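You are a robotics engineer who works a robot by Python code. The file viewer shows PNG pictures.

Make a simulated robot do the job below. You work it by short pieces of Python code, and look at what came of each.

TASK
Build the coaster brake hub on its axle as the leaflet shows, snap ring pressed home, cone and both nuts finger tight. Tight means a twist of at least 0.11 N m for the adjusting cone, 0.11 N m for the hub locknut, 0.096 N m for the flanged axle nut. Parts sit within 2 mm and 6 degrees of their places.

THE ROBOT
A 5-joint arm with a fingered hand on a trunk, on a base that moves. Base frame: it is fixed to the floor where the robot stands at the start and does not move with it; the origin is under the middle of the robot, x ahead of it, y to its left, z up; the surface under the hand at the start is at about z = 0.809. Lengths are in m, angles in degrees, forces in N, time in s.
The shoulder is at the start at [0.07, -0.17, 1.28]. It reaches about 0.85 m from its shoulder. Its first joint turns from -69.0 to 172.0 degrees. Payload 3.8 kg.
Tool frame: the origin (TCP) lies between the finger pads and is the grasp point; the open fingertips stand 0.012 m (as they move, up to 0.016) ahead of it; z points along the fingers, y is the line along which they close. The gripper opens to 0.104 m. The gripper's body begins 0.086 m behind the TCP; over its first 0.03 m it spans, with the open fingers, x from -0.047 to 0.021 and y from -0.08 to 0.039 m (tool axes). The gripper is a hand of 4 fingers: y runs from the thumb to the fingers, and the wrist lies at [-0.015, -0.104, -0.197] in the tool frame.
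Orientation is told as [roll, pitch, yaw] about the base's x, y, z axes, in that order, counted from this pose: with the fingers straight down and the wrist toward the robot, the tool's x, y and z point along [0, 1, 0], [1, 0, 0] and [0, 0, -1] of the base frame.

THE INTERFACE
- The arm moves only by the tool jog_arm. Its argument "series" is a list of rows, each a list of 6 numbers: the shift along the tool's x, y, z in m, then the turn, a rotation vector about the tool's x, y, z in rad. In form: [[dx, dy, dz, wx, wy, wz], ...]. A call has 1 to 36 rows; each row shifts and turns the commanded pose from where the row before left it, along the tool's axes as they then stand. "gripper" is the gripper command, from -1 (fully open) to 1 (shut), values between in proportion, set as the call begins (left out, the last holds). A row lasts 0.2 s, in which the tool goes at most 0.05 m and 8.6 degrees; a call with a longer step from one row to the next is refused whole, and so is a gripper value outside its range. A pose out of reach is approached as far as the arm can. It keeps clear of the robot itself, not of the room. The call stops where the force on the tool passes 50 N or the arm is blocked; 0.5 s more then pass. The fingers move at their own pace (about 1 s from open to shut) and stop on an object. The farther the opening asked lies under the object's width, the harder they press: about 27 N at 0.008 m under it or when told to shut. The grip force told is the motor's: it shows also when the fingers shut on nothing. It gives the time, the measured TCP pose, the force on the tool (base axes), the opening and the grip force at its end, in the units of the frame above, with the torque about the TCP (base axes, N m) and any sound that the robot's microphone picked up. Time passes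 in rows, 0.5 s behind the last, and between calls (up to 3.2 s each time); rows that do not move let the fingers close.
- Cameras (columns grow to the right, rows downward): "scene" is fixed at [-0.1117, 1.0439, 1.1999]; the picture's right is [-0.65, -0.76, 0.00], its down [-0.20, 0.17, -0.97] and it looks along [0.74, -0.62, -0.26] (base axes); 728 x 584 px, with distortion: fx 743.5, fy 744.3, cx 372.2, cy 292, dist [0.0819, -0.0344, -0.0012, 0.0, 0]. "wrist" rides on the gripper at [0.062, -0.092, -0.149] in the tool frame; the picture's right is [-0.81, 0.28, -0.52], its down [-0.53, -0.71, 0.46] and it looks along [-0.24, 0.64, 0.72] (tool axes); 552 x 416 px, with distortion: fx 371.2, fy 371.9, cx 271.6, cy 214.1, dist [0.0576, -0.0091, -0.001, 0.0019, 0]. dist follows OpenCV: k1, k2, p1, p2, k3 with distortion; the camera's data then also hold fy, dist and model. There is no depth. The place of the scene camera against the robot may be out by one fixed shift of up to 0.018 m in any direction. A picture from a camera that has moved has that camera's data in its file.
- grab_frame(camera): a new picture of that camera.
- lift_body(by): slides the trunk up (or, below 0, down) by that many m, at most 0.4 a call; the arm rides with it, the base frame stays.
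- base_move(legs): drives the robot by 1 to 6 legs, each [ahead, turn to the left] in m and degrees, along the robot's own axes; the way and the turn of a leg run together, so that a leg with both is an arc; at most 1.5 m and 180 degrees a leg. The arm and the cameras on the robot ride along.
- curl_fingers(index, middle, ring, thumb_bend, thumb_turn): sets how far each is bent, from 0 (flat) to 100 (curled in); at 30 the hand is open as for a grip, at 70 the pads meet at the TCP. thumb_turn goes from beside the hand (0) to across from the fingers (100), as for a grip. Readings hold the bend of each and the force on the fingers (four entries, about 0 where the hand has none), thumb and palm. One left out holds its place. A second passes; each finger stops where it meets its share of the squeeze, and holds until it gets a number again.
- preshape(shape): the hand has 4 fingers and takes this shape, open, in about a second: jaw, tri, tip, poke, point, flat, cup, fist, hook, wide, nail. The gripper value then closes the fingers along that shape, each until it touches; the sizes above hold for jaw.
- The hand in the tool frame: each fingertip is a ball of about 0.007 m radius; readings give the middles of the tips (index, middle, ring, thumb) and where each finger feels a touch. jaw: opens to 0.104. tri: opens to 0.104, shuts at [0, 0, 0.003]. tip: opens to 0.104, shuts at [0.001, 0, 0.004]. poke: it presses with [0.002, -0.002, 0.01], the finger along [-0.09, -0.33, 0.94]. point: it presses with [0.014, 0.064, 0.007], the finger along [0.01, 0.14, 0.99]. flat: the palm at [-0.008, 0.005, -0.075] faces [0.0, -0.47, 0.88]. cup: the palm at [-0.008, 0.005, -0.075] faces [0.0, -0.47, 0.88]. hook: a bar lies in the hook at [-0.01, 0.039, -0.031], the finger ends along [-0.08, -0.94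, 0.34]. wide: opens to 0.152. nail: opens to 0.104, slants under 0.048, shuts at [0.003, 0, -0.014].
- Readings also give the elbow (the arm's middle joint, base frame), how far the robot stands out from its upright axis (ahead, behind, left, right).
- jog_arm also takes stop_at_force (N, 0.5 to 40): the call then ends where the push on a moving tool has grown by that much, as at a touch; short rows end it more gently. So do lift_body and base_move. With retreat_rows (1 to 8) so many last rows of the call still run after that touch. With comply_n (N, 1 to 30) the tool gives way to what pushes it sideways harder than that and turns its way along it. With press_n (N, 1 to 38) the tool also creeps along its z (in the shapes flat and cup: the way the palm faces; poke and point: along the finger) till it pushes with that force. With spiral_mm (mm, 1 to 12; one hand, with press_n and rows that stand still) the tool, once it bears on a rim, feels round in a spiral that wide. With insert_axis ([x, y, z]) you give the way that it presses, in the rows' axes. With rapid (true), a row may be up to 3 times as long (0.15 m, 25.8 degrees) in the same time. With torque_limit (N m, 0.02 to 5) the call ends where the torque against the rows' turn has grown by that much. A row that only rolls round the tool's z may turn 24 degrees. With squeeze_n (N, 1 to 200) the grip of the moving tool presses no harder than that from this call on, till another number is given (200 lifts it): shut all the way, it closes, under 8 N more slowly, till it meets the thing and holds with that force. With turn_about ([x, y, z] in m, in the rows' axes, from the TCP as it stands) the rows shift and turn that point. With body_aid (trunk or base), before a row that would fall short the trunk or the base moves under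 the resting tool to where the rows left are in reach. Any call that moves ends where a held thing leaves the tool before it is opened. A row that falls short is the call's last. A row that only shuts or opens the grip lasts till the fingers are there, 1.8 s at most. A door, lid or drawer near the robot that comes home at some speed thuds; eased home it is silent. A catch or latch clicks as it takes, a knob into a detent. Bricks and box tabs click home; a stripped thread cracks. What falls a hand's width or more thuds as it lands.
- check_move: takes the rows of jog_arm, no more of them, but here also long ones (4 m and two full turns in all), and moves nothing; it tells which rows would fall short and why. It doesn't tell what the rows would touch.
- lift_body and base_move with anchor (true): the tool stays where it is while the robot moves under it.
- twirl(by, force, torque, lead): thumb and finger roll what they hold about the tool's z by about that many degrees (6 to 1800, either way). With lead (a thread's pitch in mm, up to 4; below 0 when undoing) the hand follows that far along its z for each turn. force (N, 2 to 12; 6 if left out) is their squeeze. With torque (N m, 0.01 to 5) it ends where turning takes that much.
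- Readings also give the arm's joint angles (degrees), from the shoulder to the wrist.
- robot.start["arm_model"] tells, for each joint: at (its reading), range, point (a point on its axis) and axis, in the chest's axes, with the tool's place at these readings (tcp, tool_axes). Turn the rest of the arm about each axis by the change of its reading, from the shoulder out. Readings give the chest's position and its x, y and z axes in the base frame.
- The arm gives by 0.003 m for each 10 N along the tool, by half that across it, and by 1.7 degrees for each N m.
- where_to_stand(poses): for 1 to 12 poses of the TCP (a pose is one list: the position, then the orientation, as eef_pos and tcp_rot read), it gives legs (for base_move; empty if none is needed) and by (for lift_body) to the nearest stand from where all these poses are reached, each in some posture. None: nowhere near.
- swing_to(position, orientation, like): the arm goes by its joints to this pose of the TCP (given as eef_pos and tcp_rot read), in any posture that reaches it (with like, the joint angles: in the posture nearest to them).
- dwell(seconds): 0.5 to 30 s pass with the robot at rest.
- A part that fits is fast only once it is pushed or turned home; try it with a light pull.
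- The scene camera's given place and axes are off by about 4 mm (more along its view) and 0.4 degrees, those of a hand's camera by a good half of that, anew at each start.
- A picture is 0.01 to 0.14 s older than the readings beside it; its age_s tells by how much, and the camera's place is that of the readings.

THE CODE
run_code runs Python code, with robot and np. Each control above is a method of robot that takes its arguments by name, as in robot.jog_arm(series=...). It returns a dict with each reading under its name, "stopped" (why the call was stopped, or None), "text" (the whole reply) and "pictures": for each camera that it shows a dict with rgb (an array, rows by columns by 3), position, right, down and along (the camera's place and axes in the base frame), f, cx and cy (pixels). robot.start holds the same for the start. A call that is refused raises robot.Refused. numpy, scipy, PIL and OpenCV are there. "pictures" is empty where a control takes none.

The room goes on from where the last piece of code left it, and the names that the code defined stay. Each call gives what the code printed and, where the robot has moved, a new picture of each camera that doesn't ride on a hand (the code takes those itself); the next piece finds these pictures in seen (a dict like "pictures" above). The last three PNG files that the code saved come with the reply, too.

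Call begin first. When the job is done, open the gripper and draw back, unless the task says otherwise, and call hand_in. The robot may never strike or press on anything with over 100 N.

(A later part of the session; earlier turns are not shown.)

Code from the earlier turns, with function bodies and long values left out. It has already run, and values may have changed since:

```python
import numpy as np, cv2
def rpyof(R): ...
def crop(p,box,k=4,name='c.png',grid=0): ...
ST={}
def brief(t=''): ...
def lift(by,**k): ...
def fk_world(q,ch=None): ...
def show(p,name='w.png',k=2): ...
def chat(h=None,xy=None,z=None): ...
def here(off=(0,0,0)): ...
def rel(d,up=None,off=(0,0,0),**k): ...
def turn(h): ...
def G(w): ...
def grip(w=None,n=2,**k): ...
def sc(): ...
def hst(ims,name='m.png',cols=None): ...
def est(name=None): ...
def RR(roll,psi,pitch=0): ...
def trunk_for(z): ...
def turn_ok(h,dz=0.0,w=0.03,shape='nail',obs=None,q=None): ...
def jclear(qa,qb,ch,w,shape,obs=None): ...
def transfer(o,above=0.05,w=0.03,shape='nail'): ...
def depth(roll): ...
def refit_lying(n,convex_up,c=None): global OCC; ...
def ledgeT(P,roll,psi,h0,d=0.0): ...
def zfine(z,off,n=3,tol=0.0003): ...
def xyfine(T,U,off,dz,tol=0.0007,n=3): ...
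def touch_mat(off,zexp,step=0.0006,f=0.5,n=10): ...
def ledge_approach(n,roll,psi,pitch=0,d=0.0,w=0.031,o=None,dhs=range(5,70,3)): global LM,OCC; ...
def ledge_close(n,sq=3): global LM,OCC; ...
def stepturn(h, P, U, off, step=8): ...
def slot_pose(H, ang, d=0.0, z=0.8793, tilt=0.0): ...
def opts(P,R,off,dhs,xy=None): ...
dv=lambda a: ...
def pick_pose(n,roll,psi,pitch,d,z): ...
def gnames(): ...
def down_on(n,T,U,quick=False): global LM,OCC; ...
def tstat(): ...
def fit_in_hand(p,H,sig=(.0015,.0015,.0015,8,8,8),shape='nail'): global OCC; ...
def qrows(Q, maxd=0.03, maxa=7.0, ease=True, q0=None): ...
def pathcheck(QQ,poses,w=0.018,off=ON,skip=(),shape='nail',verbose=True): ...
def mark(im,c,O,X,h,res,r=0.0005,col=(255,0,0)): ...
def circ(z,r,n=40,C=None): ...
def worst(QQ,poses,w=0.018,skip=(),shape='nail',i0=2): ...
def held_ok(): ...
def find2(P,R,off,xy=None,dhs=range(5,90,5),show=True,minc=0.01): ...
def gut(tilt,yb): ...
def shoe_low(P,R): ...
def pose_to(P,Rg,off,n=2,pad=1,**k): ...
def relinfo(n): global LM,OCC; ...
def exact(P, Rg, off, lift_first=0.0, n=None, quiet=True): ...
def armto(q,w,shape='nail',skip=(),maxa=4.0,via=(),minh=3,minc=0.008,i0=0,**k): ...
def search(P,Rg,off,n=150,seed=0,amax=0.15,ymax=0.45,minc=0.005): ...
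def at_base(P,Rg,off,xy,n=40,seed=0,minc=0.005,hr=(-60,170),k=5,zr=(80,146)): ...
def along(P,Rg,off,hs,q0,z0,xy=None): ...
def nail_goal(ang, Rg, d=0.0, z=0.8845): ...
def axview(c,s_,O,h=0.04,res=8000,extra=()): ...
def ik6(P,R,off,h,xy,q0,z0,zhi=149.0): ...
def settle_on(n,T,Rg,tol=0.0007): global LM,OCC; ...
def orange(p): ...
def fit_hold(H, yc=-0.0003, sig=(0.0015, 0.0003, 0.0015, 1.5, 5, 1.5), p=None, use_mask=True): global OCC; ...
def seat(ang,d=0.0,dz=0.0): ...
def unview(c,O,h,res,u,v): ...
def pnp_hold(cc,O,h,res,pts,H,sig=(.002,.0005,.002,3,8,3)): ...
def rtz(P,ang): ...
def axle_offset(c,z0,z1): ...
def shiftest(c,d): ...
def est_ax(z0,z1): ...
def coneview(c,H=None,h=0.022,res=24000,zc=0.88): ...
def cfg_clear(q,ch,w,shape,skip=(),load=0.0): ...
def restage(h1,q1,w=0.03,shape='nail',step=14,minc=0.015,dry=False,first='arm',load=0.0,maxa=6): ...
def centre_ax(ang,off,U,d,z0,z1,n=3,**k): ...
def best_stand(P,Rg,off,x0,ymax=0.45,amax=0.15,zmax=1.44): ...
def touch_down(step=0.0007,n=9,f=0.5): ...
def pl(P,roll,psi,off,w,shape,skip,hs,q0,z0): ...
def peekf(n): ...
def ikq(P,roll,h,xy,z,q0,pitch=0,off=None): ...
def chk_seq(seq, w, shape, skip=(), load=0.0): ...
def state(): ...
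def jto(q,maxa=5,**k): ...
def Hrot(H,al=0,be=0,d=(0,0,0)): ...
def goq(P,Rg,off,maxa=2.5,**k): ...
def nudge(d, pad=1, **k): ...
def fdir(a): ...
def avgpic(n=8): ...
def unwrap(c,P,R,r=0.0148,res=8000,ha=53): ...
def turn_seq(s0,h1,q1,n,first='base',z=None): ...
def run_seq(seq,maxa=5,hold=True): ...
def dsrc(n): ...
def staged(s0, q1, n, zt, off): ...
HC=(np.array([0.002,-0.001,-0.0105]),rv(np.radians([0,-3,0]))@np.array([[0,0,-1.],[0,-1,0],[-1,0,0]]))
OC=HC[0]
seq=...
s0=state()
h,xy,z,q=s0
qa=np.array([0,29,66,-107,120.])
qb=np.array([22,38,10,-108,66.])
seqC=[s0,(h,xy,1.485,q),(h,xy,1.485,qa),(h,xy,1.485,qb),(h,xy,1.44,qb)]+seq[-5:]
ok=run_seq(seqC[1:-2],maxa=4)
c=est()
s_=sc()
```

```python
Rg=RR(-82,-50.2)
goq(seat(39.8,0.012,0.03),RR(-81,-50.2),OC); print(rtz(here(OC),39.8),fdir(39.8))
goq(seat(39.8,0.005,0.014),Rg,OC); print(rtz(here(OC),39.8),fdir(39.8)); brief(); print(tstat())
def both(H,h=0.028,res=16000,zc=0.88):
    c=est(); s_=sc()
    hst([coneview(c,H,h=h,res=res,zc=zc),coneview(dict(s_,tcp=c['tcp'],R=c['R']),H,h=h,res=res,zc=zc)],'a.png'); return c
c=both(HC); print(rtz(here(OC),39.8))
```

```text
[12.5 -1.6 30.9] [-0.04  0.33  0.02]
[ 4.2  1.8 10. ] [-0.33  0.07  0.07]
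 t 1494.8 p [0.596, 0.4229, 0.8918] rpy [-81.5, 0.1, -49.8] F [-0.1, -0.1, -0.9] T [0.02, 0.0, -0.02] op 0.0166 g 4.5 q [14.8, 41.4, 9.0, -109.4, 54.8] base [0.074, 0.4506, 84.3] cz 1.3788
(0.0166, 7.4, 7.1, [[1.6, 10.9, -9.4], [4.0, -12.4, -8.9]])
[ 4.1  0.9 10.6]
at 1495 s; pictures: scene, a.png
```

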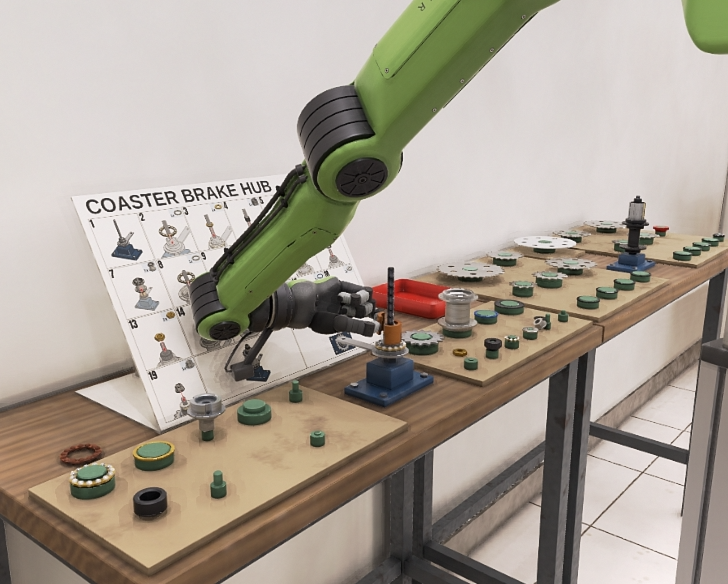

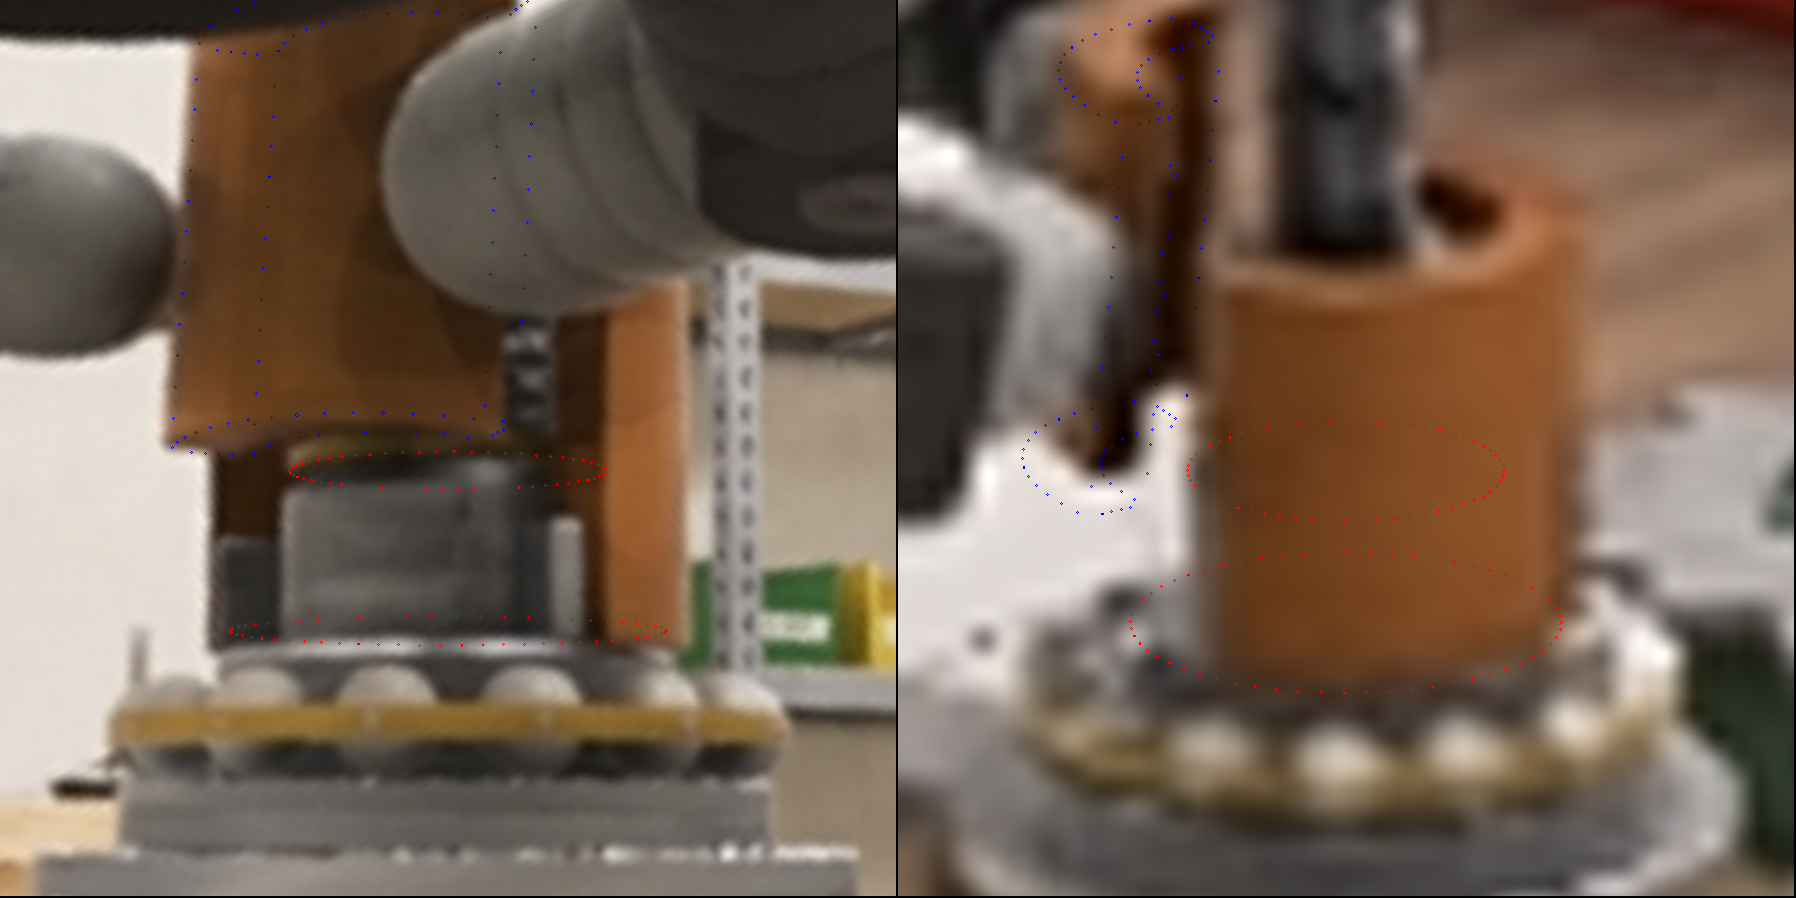

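```python
for dz in (-0.004,-0.003,-0.003):
    lift(dz,stop_at_force=2); f=fdir(39.8); print(rtz(here(OC),39.8),f,tstat(),ST['stopped'])
    if np.abs(f).max()>1: break
rel(-dv(39.8)*0.0015-dv(129.8)*0.0005,None,OC,pad=1,chk=False); print(fdir(39.8))
c=both(HC); print(rtz(here(OC),39.8)); brief()
```

```text
[4.6 0.9 6.4] [-0.15 -0.03 -0.49] (0.0166, 7.5, 7.1, [[1.0, 10.8, -9.1], [4.6, -11.8, -8.8]]) None
[5.1 1.6 4. ] [ 0.21  0.15 -0.2 ] (0.0166, 7.2, 7.1, [[1.2, 11.2, -8.6], [3.2, -11.8, -9.6]]) None
[5.1 1.1 0.2] [ 0.    0.13 -0.29] (0.0166, 7.4, 7.0, [[1.3, 10.7, -9.0], [4.3, -11.9, -9.1]]) None
[-0.    0.42 -0.06]
[2.4 0.3 0.8]
 t 1500.7 p [0.5963, 0.4216, 0.8817] rpy [-81.6, 0.2, -50.4] F [0.5, 0.3, -0.4] T [-0.02, -0.01, -0.03] op 0.0166 g 4.7 q [15.4, 41.5, 7.7, -109.0, 54.8] base [0.074, 0.4506, 84.3] cz 1.3675
at 1501 s; pictures: scene, a.png
```

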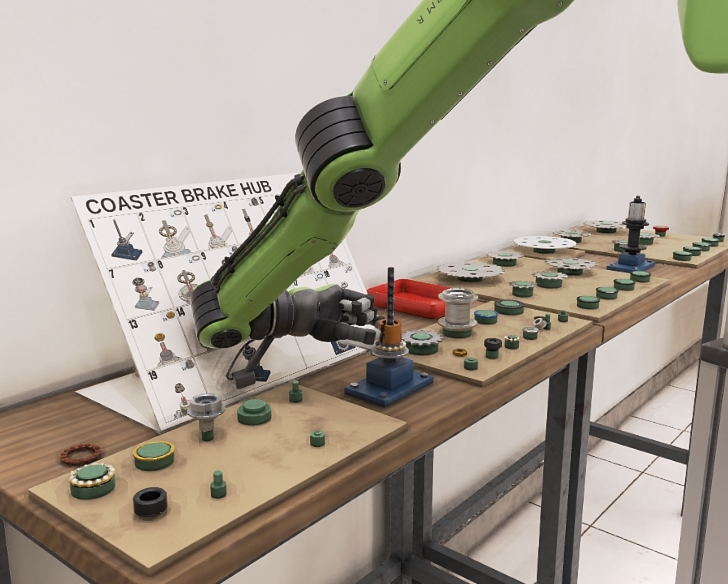

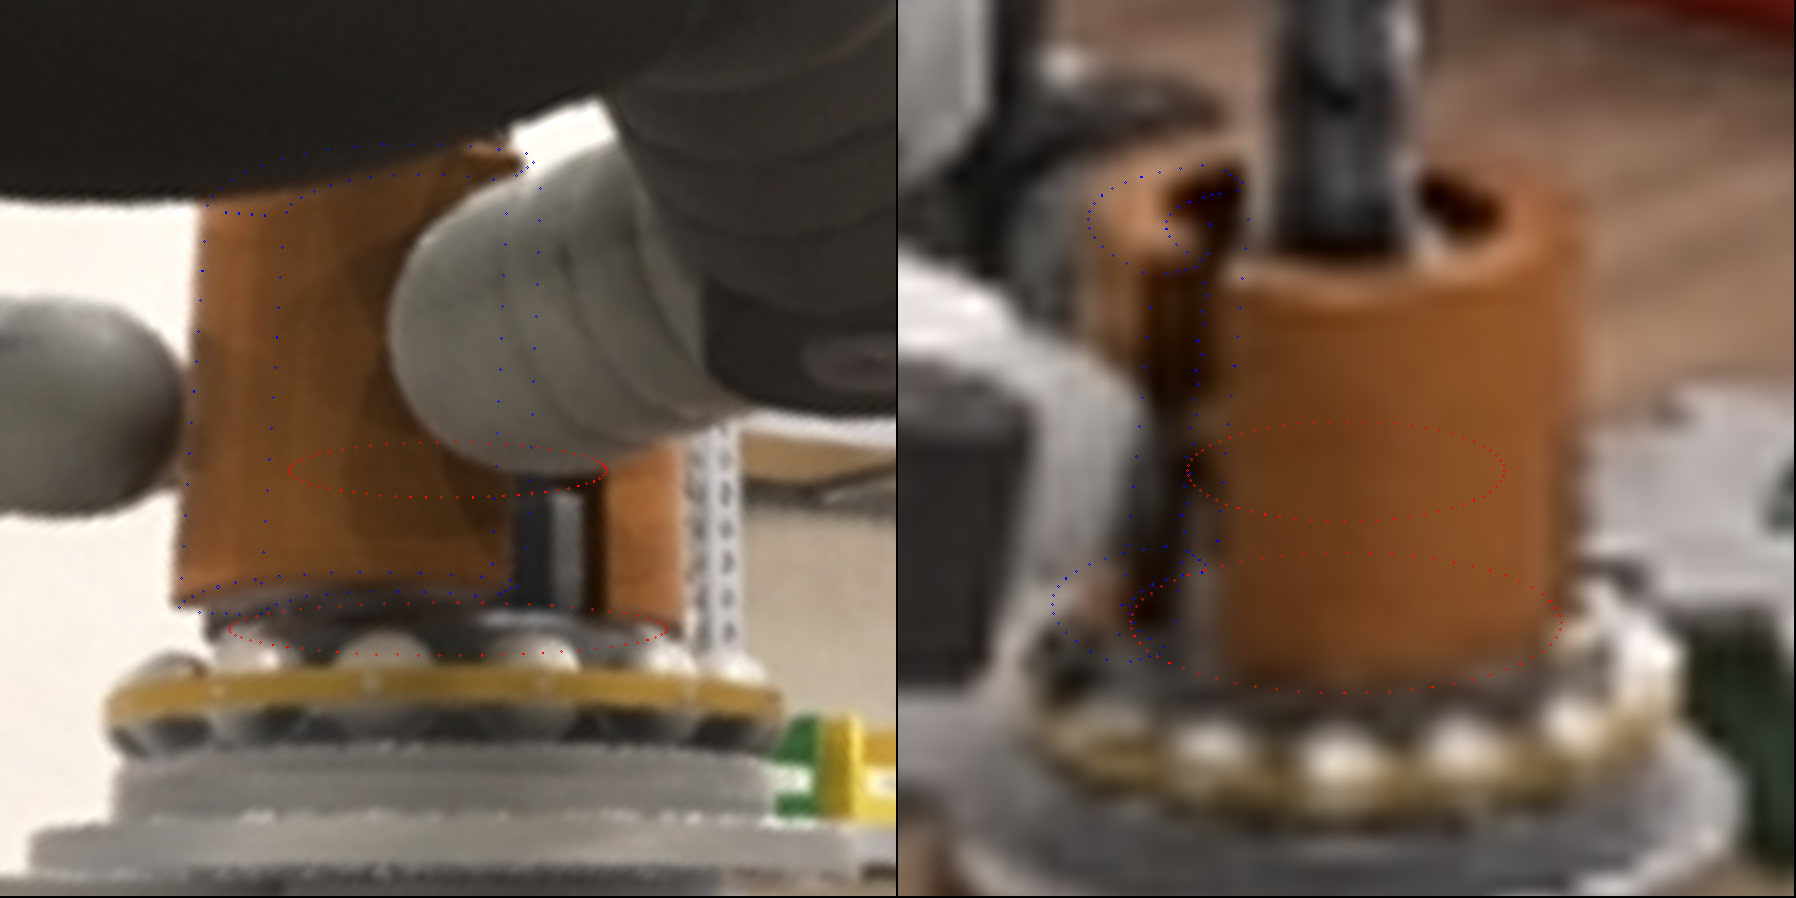

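```python
for i in range(7):
    rel(-dv(39.8)*0.0005,None,OC,pad=1,chk=False); f=fdir(39.8); print(rtz(here(OC),39.8),f,tstat())
    if f[0]>0.55 or abs(f[1])>0.8 or f[2]>0.7: break
c=both(HC); print(rtz(here(OC),39.8)); brief()
```

```text
[1.1 0.6 1.1] [ 0.01  0.5  -0.08] (0.0166, 7.3, 7.1, [[1.6, 10.6, -8.9], [3.9, -11.9, -9.7]])
[1.1 0.5 1.1] [-0.28 -0.12 -0.14] (0.0166, 7.4, 7.1, [[1.1, 10.9, -9.0], [3.4, -12.3, -8.8]])
[ 1.3 -1.6  0.6] [ 0.28  0.22 -0.34] (0.0166, 7.4, 7.1, [[1.1, 10.7, -8.9], [3.9, -11.7, -8.6]])
[ 0.3 -1.1  1.4] [-0.02  0.01 -0.37] (0.0166, 7.4, 7.2, [[1.7, 10.9, -9.2], [4.1, -12.0, -9.3]])
[1.1 0.6 0.6] [1.11 0.69 0.11] (0.0164, 8.4, 8.7, [[1.0, 10.8, -8.6], [3.4, -11.3, -8.6]])
[0.5 0.3 0.1]
 t 1506.8 p [0.5946, 0.4201, 0.8823] rpy [-81.5, 0.2, -50.9] F [0.7, 2.0, -0.4] T [0.0, -0.02, 0.03] op 0.0164 g 4.7 q [15.9, 41.6, 6.3, -108.3, 54.9] base [0.074, 0.4507, 84.3] cz 1.3675
at 1507 s; pictures: scene, a.png
```

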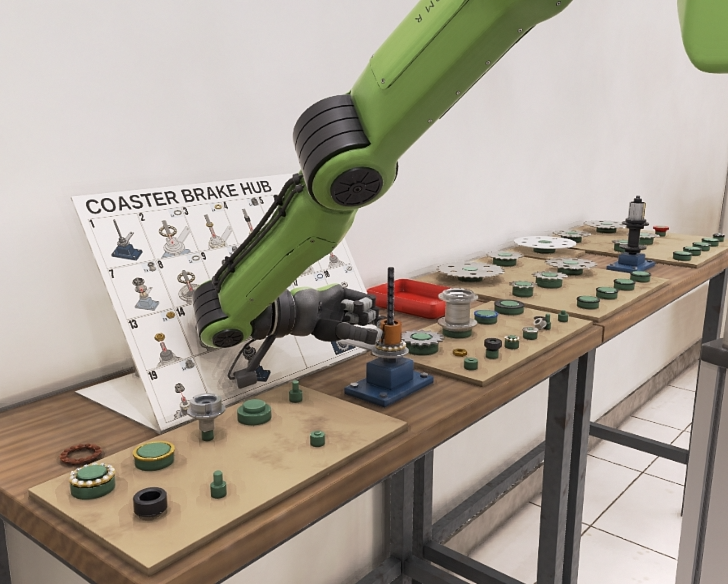

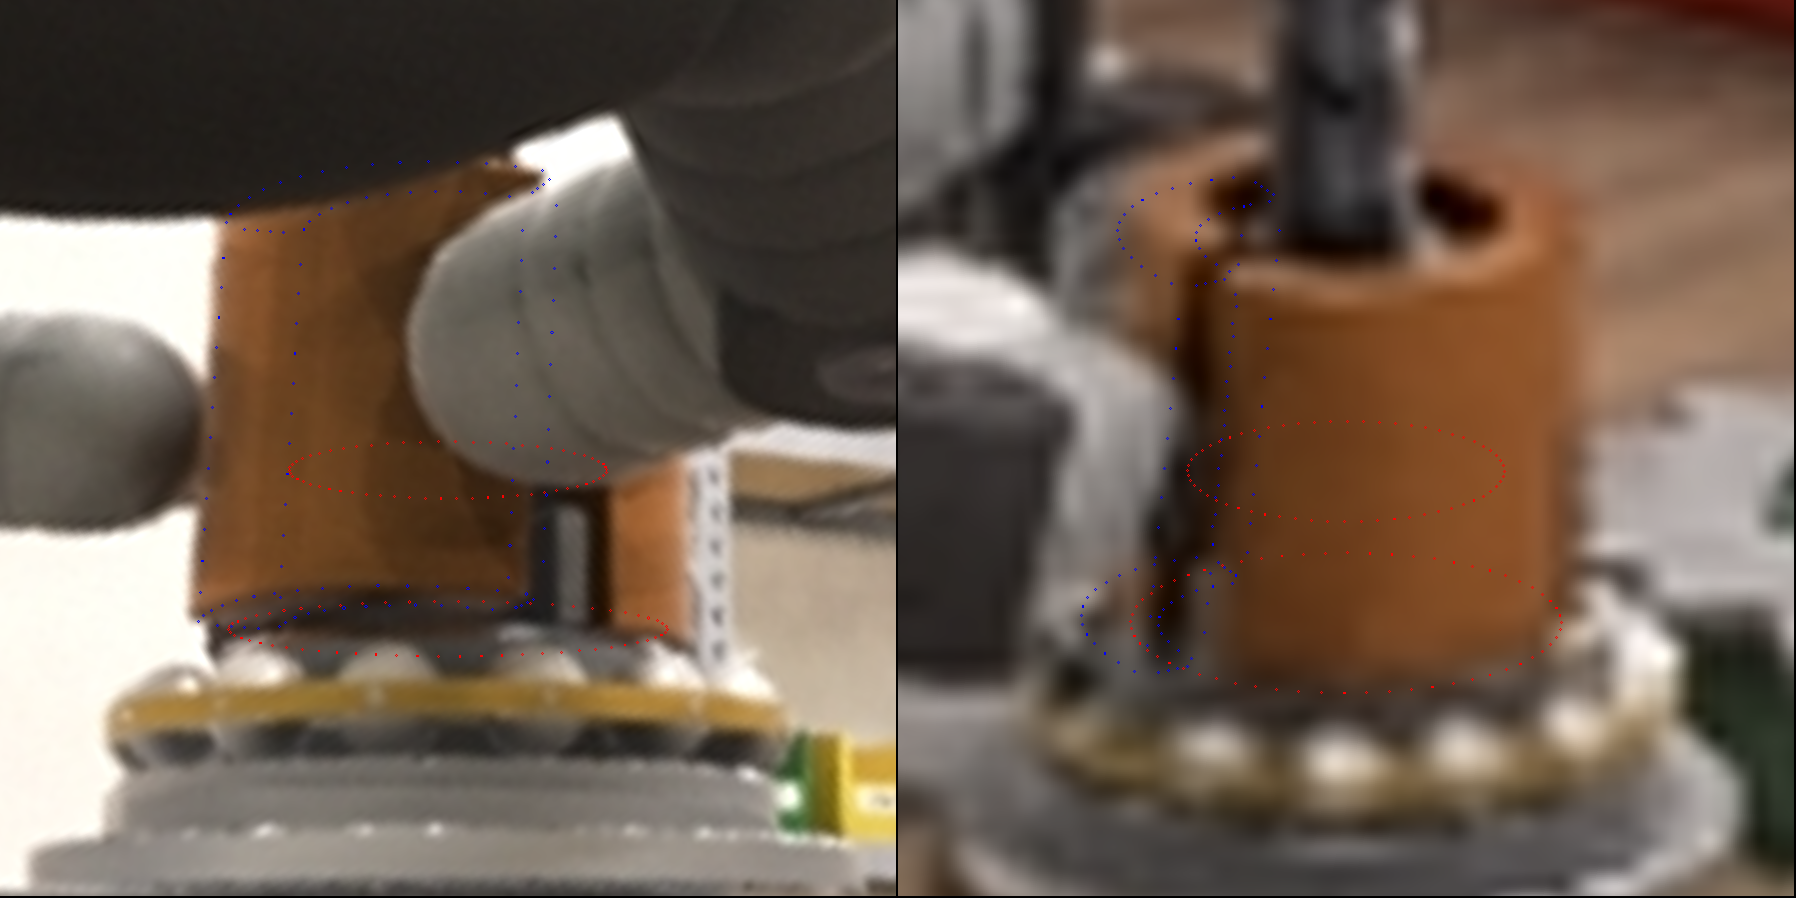

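```python
for i in range(8):
    lift(-0.0004); f=fdir(39.8); print(rtz(here(OC),39.8),f,tstat())
    if f[2]>1.6 or np.hypot(f[0],f[1])>3.5: break
c=both(HC); print(rtz(here(OC),39.8)); brief()
```

```text
[1.2 0.7 0.5] [1.83 1.15 0.16] (0.0164, 8.0, 8.1, [[0.7, 10.9, -9.2], [3.0, -10.5, -8.8]])
[-1.  -0.8  1.4] [1.93 0.84 1.5 ] (0.0165, 8.6, 8.4, [[0.8, 10.4, -8.8], [3.3, -11.0, -8.6]])
[-1.  -0.8  1.4] [1.66 0.69 1.81] (0.0165, 8.6, 8.6, [[1.2, 10.1, -9.3], [2.3, -10.4, -9.6]])
[-0.1 -0.2  0.6]
 t 1510.5 p [0.5939, 0.4177, 0.8831] rpy [-81.5, 0.3, -50.8] F [1.5, 2.0, 1.9] T [0.01, 0.01, 0.05] op 0.0165 g 5.1 q [15.9, 41.5, 6.3, -108.1, 55.0] base [0.074, 0.4507, 84.3] cz 1.3675
at 1511 s; pictures: scene, a.png
```

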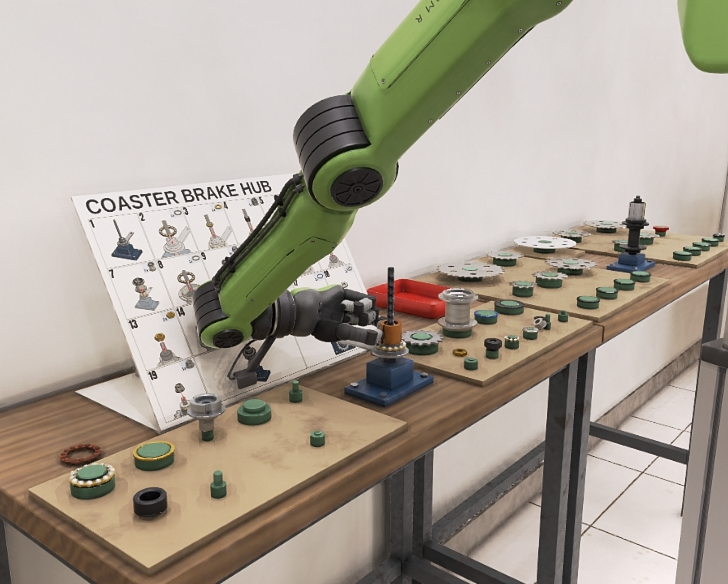

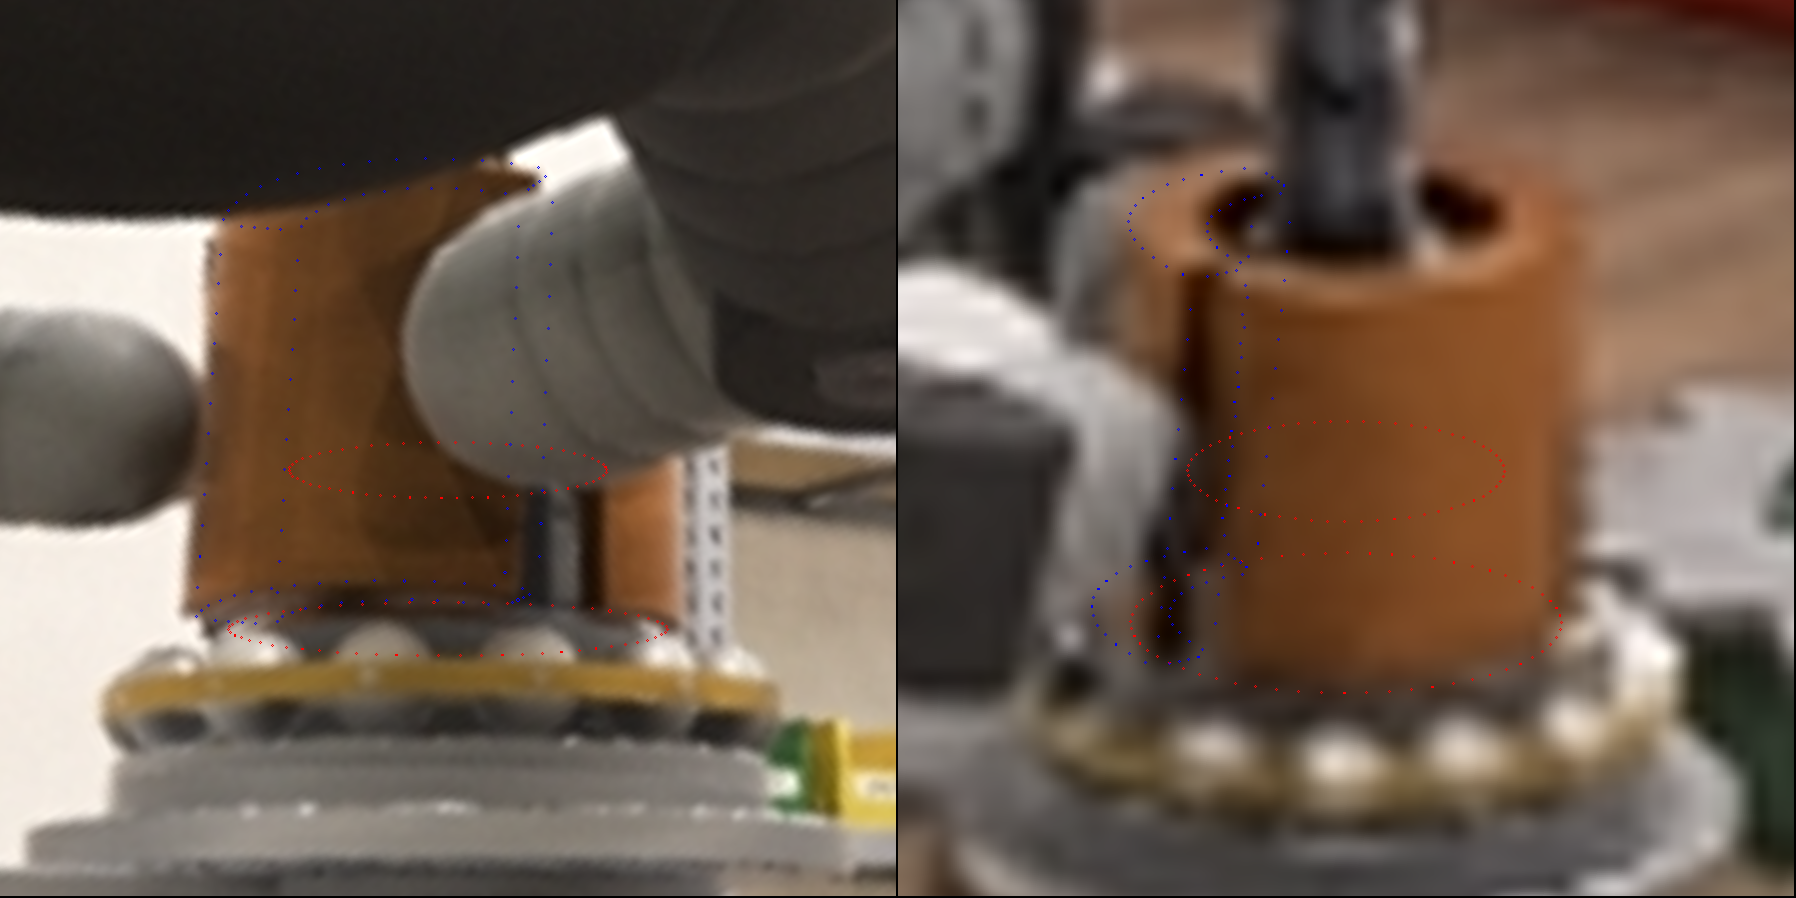

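```python
for s in (3,2,1):
    grip(None,n=3,squeeze_n=s); print(s,fdir(39.8),tstat())
w0=ST['opening']
grip(w0+0.0034,n=3); print(fdir(39.8),tstat())
c=both(None)
```

```text
3 [2.21 0.54 0.67] (0.0165, 6.9, 6.8, [[1.4, 10.6, -8.9], [2.2, -10.9, -8.9]])
2 [2.08 0.39 0.43] (0.017, 4.2, 5.1, [[1.3, 10.3, -9.0], [1.1, -12.1, -9.2]])
1 [1.66 0.07 0.39] (0.017, 4.1, 4.8, [[2.7, 10.3, -9.5], [1.2, -12.3, -9.2]])
[ 0.22 -0.08  0.11] (0.0204, 0.0, 0.1, [])
at 1517 s; pictures: scene, a.png
```

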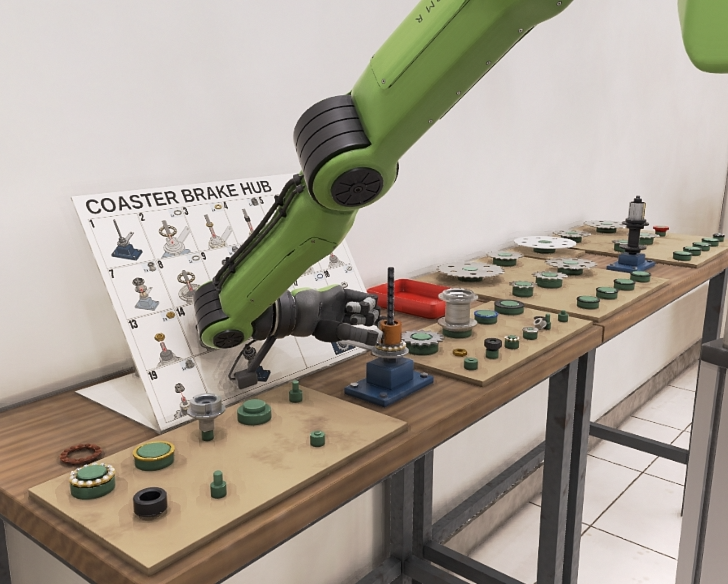

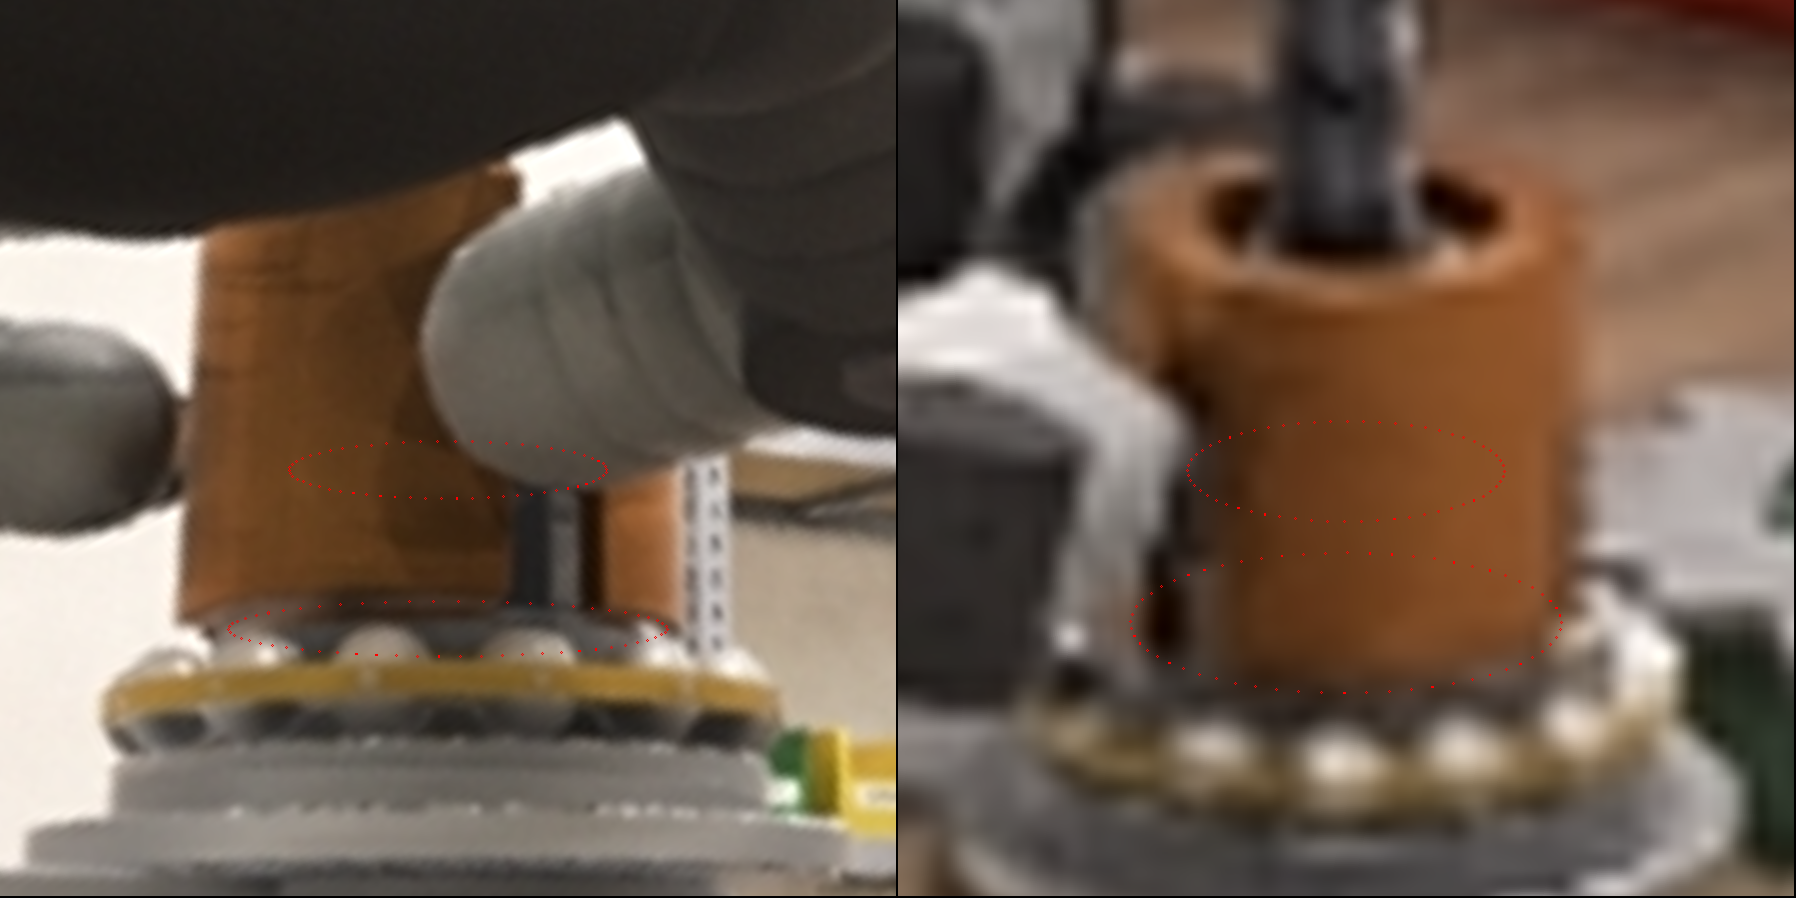

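```python
lift(-0.003,stop_at_force=2); print(fdir(39.8),tstat())
lift(-0.002,stop_at_force=2); print(fdir(39.8),tstat())
rel(dv(129.8)*0.0005,None,OC,pad=1,chk=False); print(fdir(39.8),tstat())
c=both(None); print(rtz(here(OC),39.8)); brief()
```

```text
[-0.1  -0.29  0.03] (0.0204, 0.1, 0.1, [])
[-0.09  0.06 -0.15] (0.0204, 0.0, 0.2, [])
[-0.17  0.44 -0.12] (0.0204, 0.0, 0.2, [])
[-0.3 -0.5 -5.6]
 t 1521.5 p [0.5941, 0.4185, 0.8765] rpy [-81.5, 0.2, -50.9] F [-1.2, 0.0, -0.4] T [0.0, 0.03, 0.05] op 0.0204 g 0.0 q [15.9, 41.6, 6.2, -108.2, 54.9] base [0.074, 0.4506, 84.3] cz 1.3612
at 1522 s; pictures: scene, a.png
```

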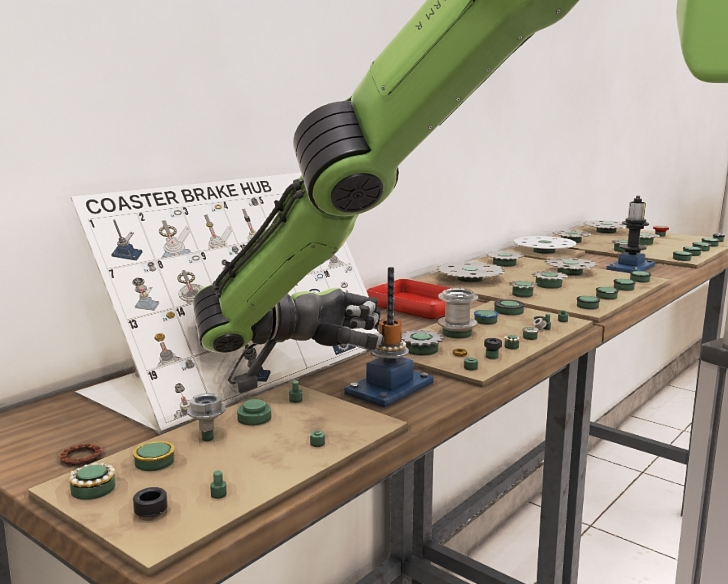

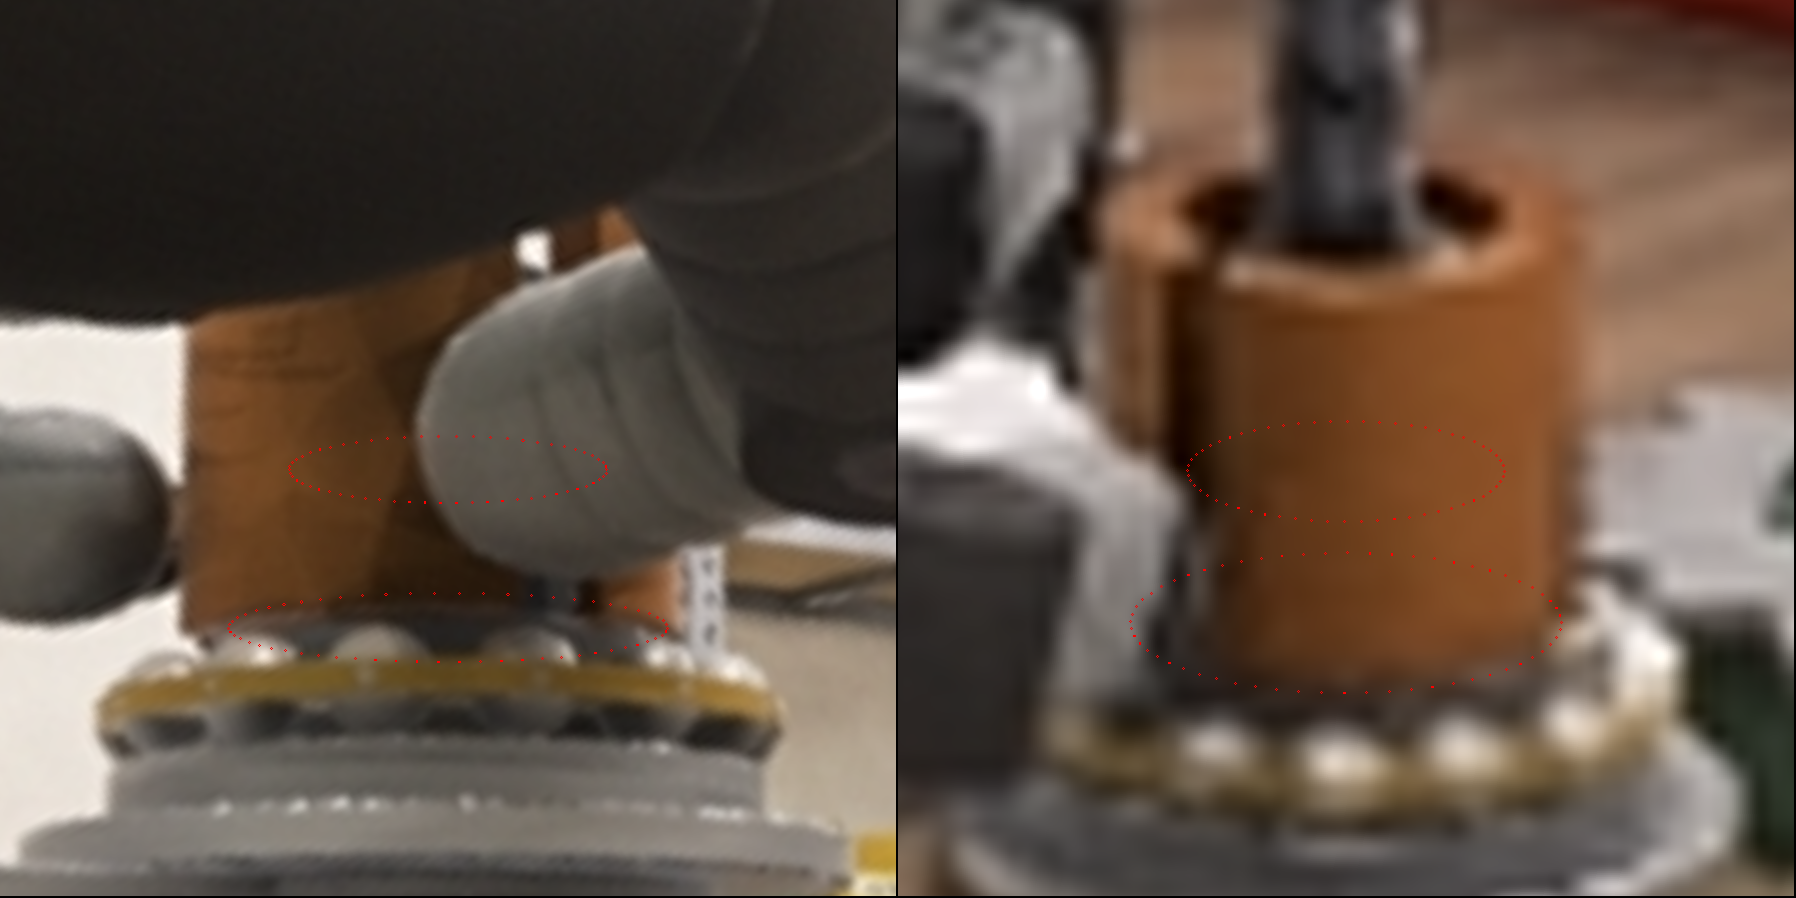

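```python
rel(dv(129.8)*0.0007,None,OC,pad=1,chk=False); print(fdir(39.8),tstat())
grip(None,n=4,squeeze_n=1); print(fdir(39.8),tstat())
c=both(None); print(rtz(here(OC),39.8)); brief()
```

```text
[-0.2   0.54 -0.03] (0.0204, 0.0, 0.2, [])
[ 0.66  0.7  -0.26] (0.0186, 0.4, 1.0, [[2.0, 10.7, -9.4], [3.3, -11.7, -9.9]])
[ 0.2 -0.2 -4.9]
 t 1524.6 p [0.5947, 0.4194, 0.878] rpy [-81.6, 0.1, -50.8] F [-0.2, 0.6, -0.6] T [0.01, -0.01, 0.01] op 0.0186 g 0.9 q [15.9, 41.6, 6.4, -108.3, 54.9] base [0.074, 0.4506, 84.3] cz 1.3612
at 1525 s; pictures: scene, a.png
```

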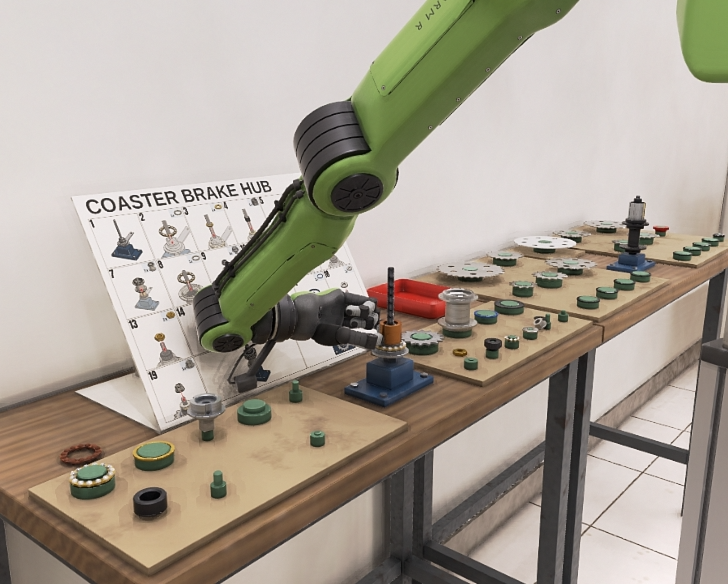

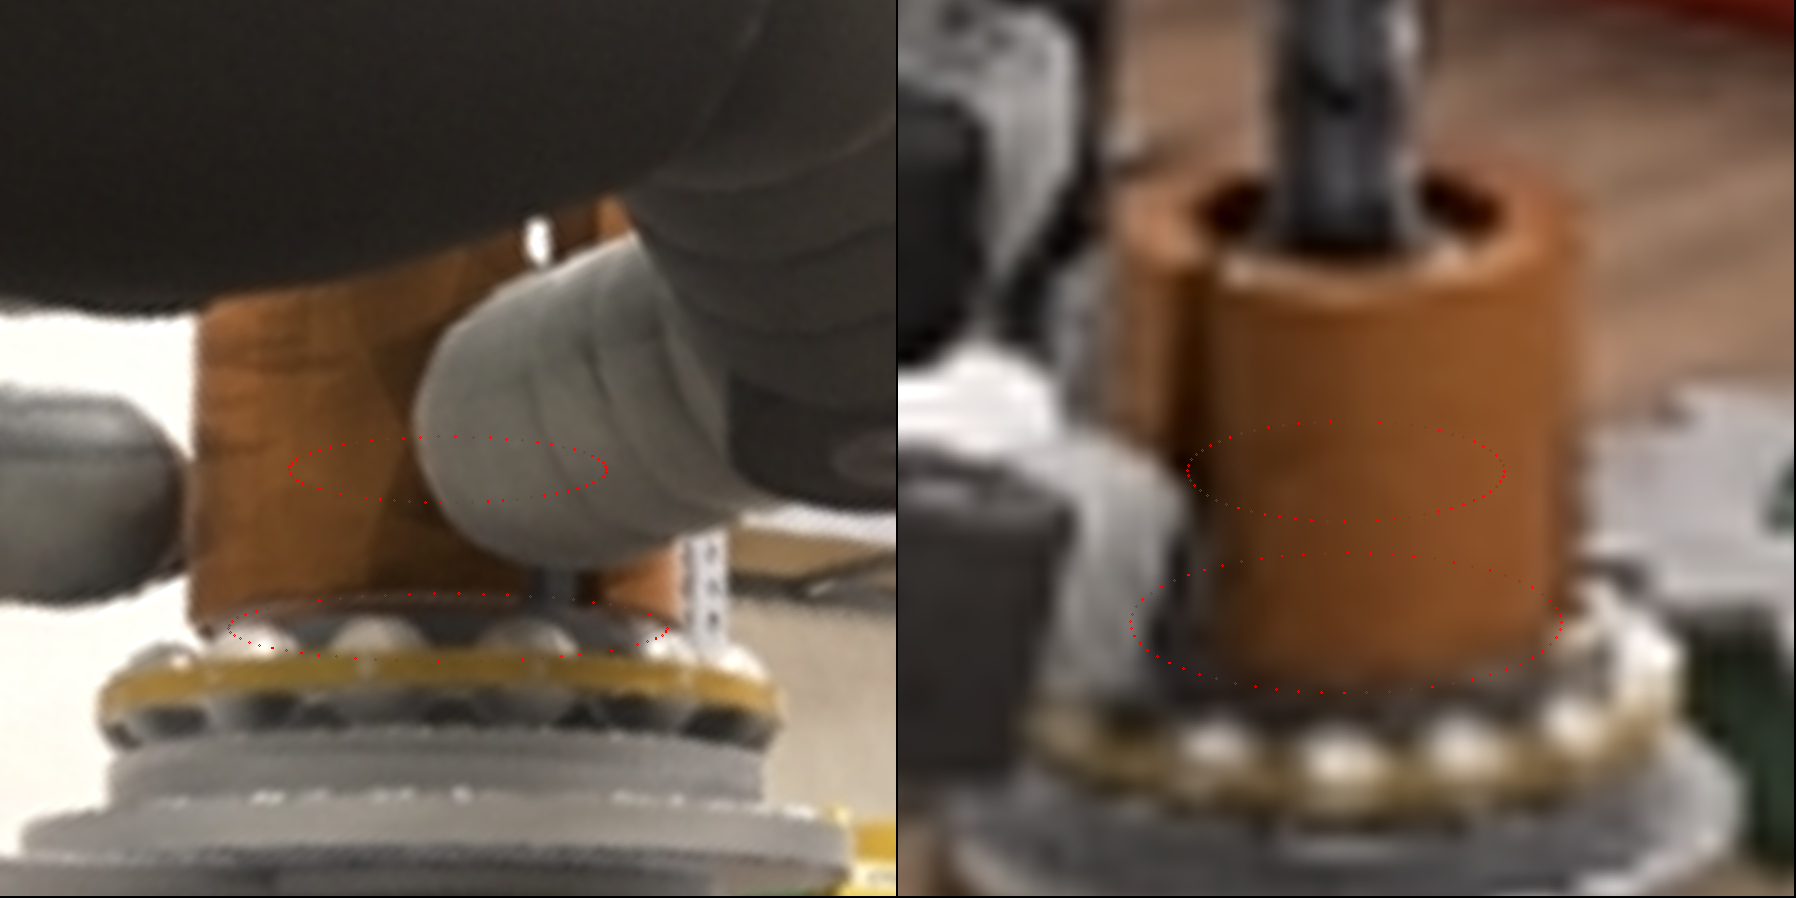

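```python
for i in range(3):
    rel(dv(129.8)*0.0003-dv(39.8)*0.0002,None,OC,pad=1,chk=False); f=fdir(39.8); print(f,tstat())
    if f[0]>1.6 or f[1]<-0.3: break
grip(ST['opening']+0.0034,n=3); print(fdir(39.8),tstat())
c=both(None); print(rtz(here(OC),39.8)); brief()
```

```text
[ 0.71 -0.77  0.37] (0.0183, 1.4, 0.4, [[3.7, 11.3, -8.3], [2.6, -11.7, -8.6]])
[-0.08 -0.22  0.06] (0.0219, 0.0, 0.0, [])
[-0.5  0.9 -5.2]
 t 1527.5 p [0.5922, 0.4199, 0.876] rpy [-81.6, 0.3, -50.9] F [0.9, 0.3, 0.3] T [-0.03, 0.0, 0.02] op 0.0219 g 0.2 q [16.0, 41.5, 6.4, -108.4, 55.0] base [0.074, 0.4506, 84.3] cz 1.3612
at 1528 s; pictures: scene, a.png
```

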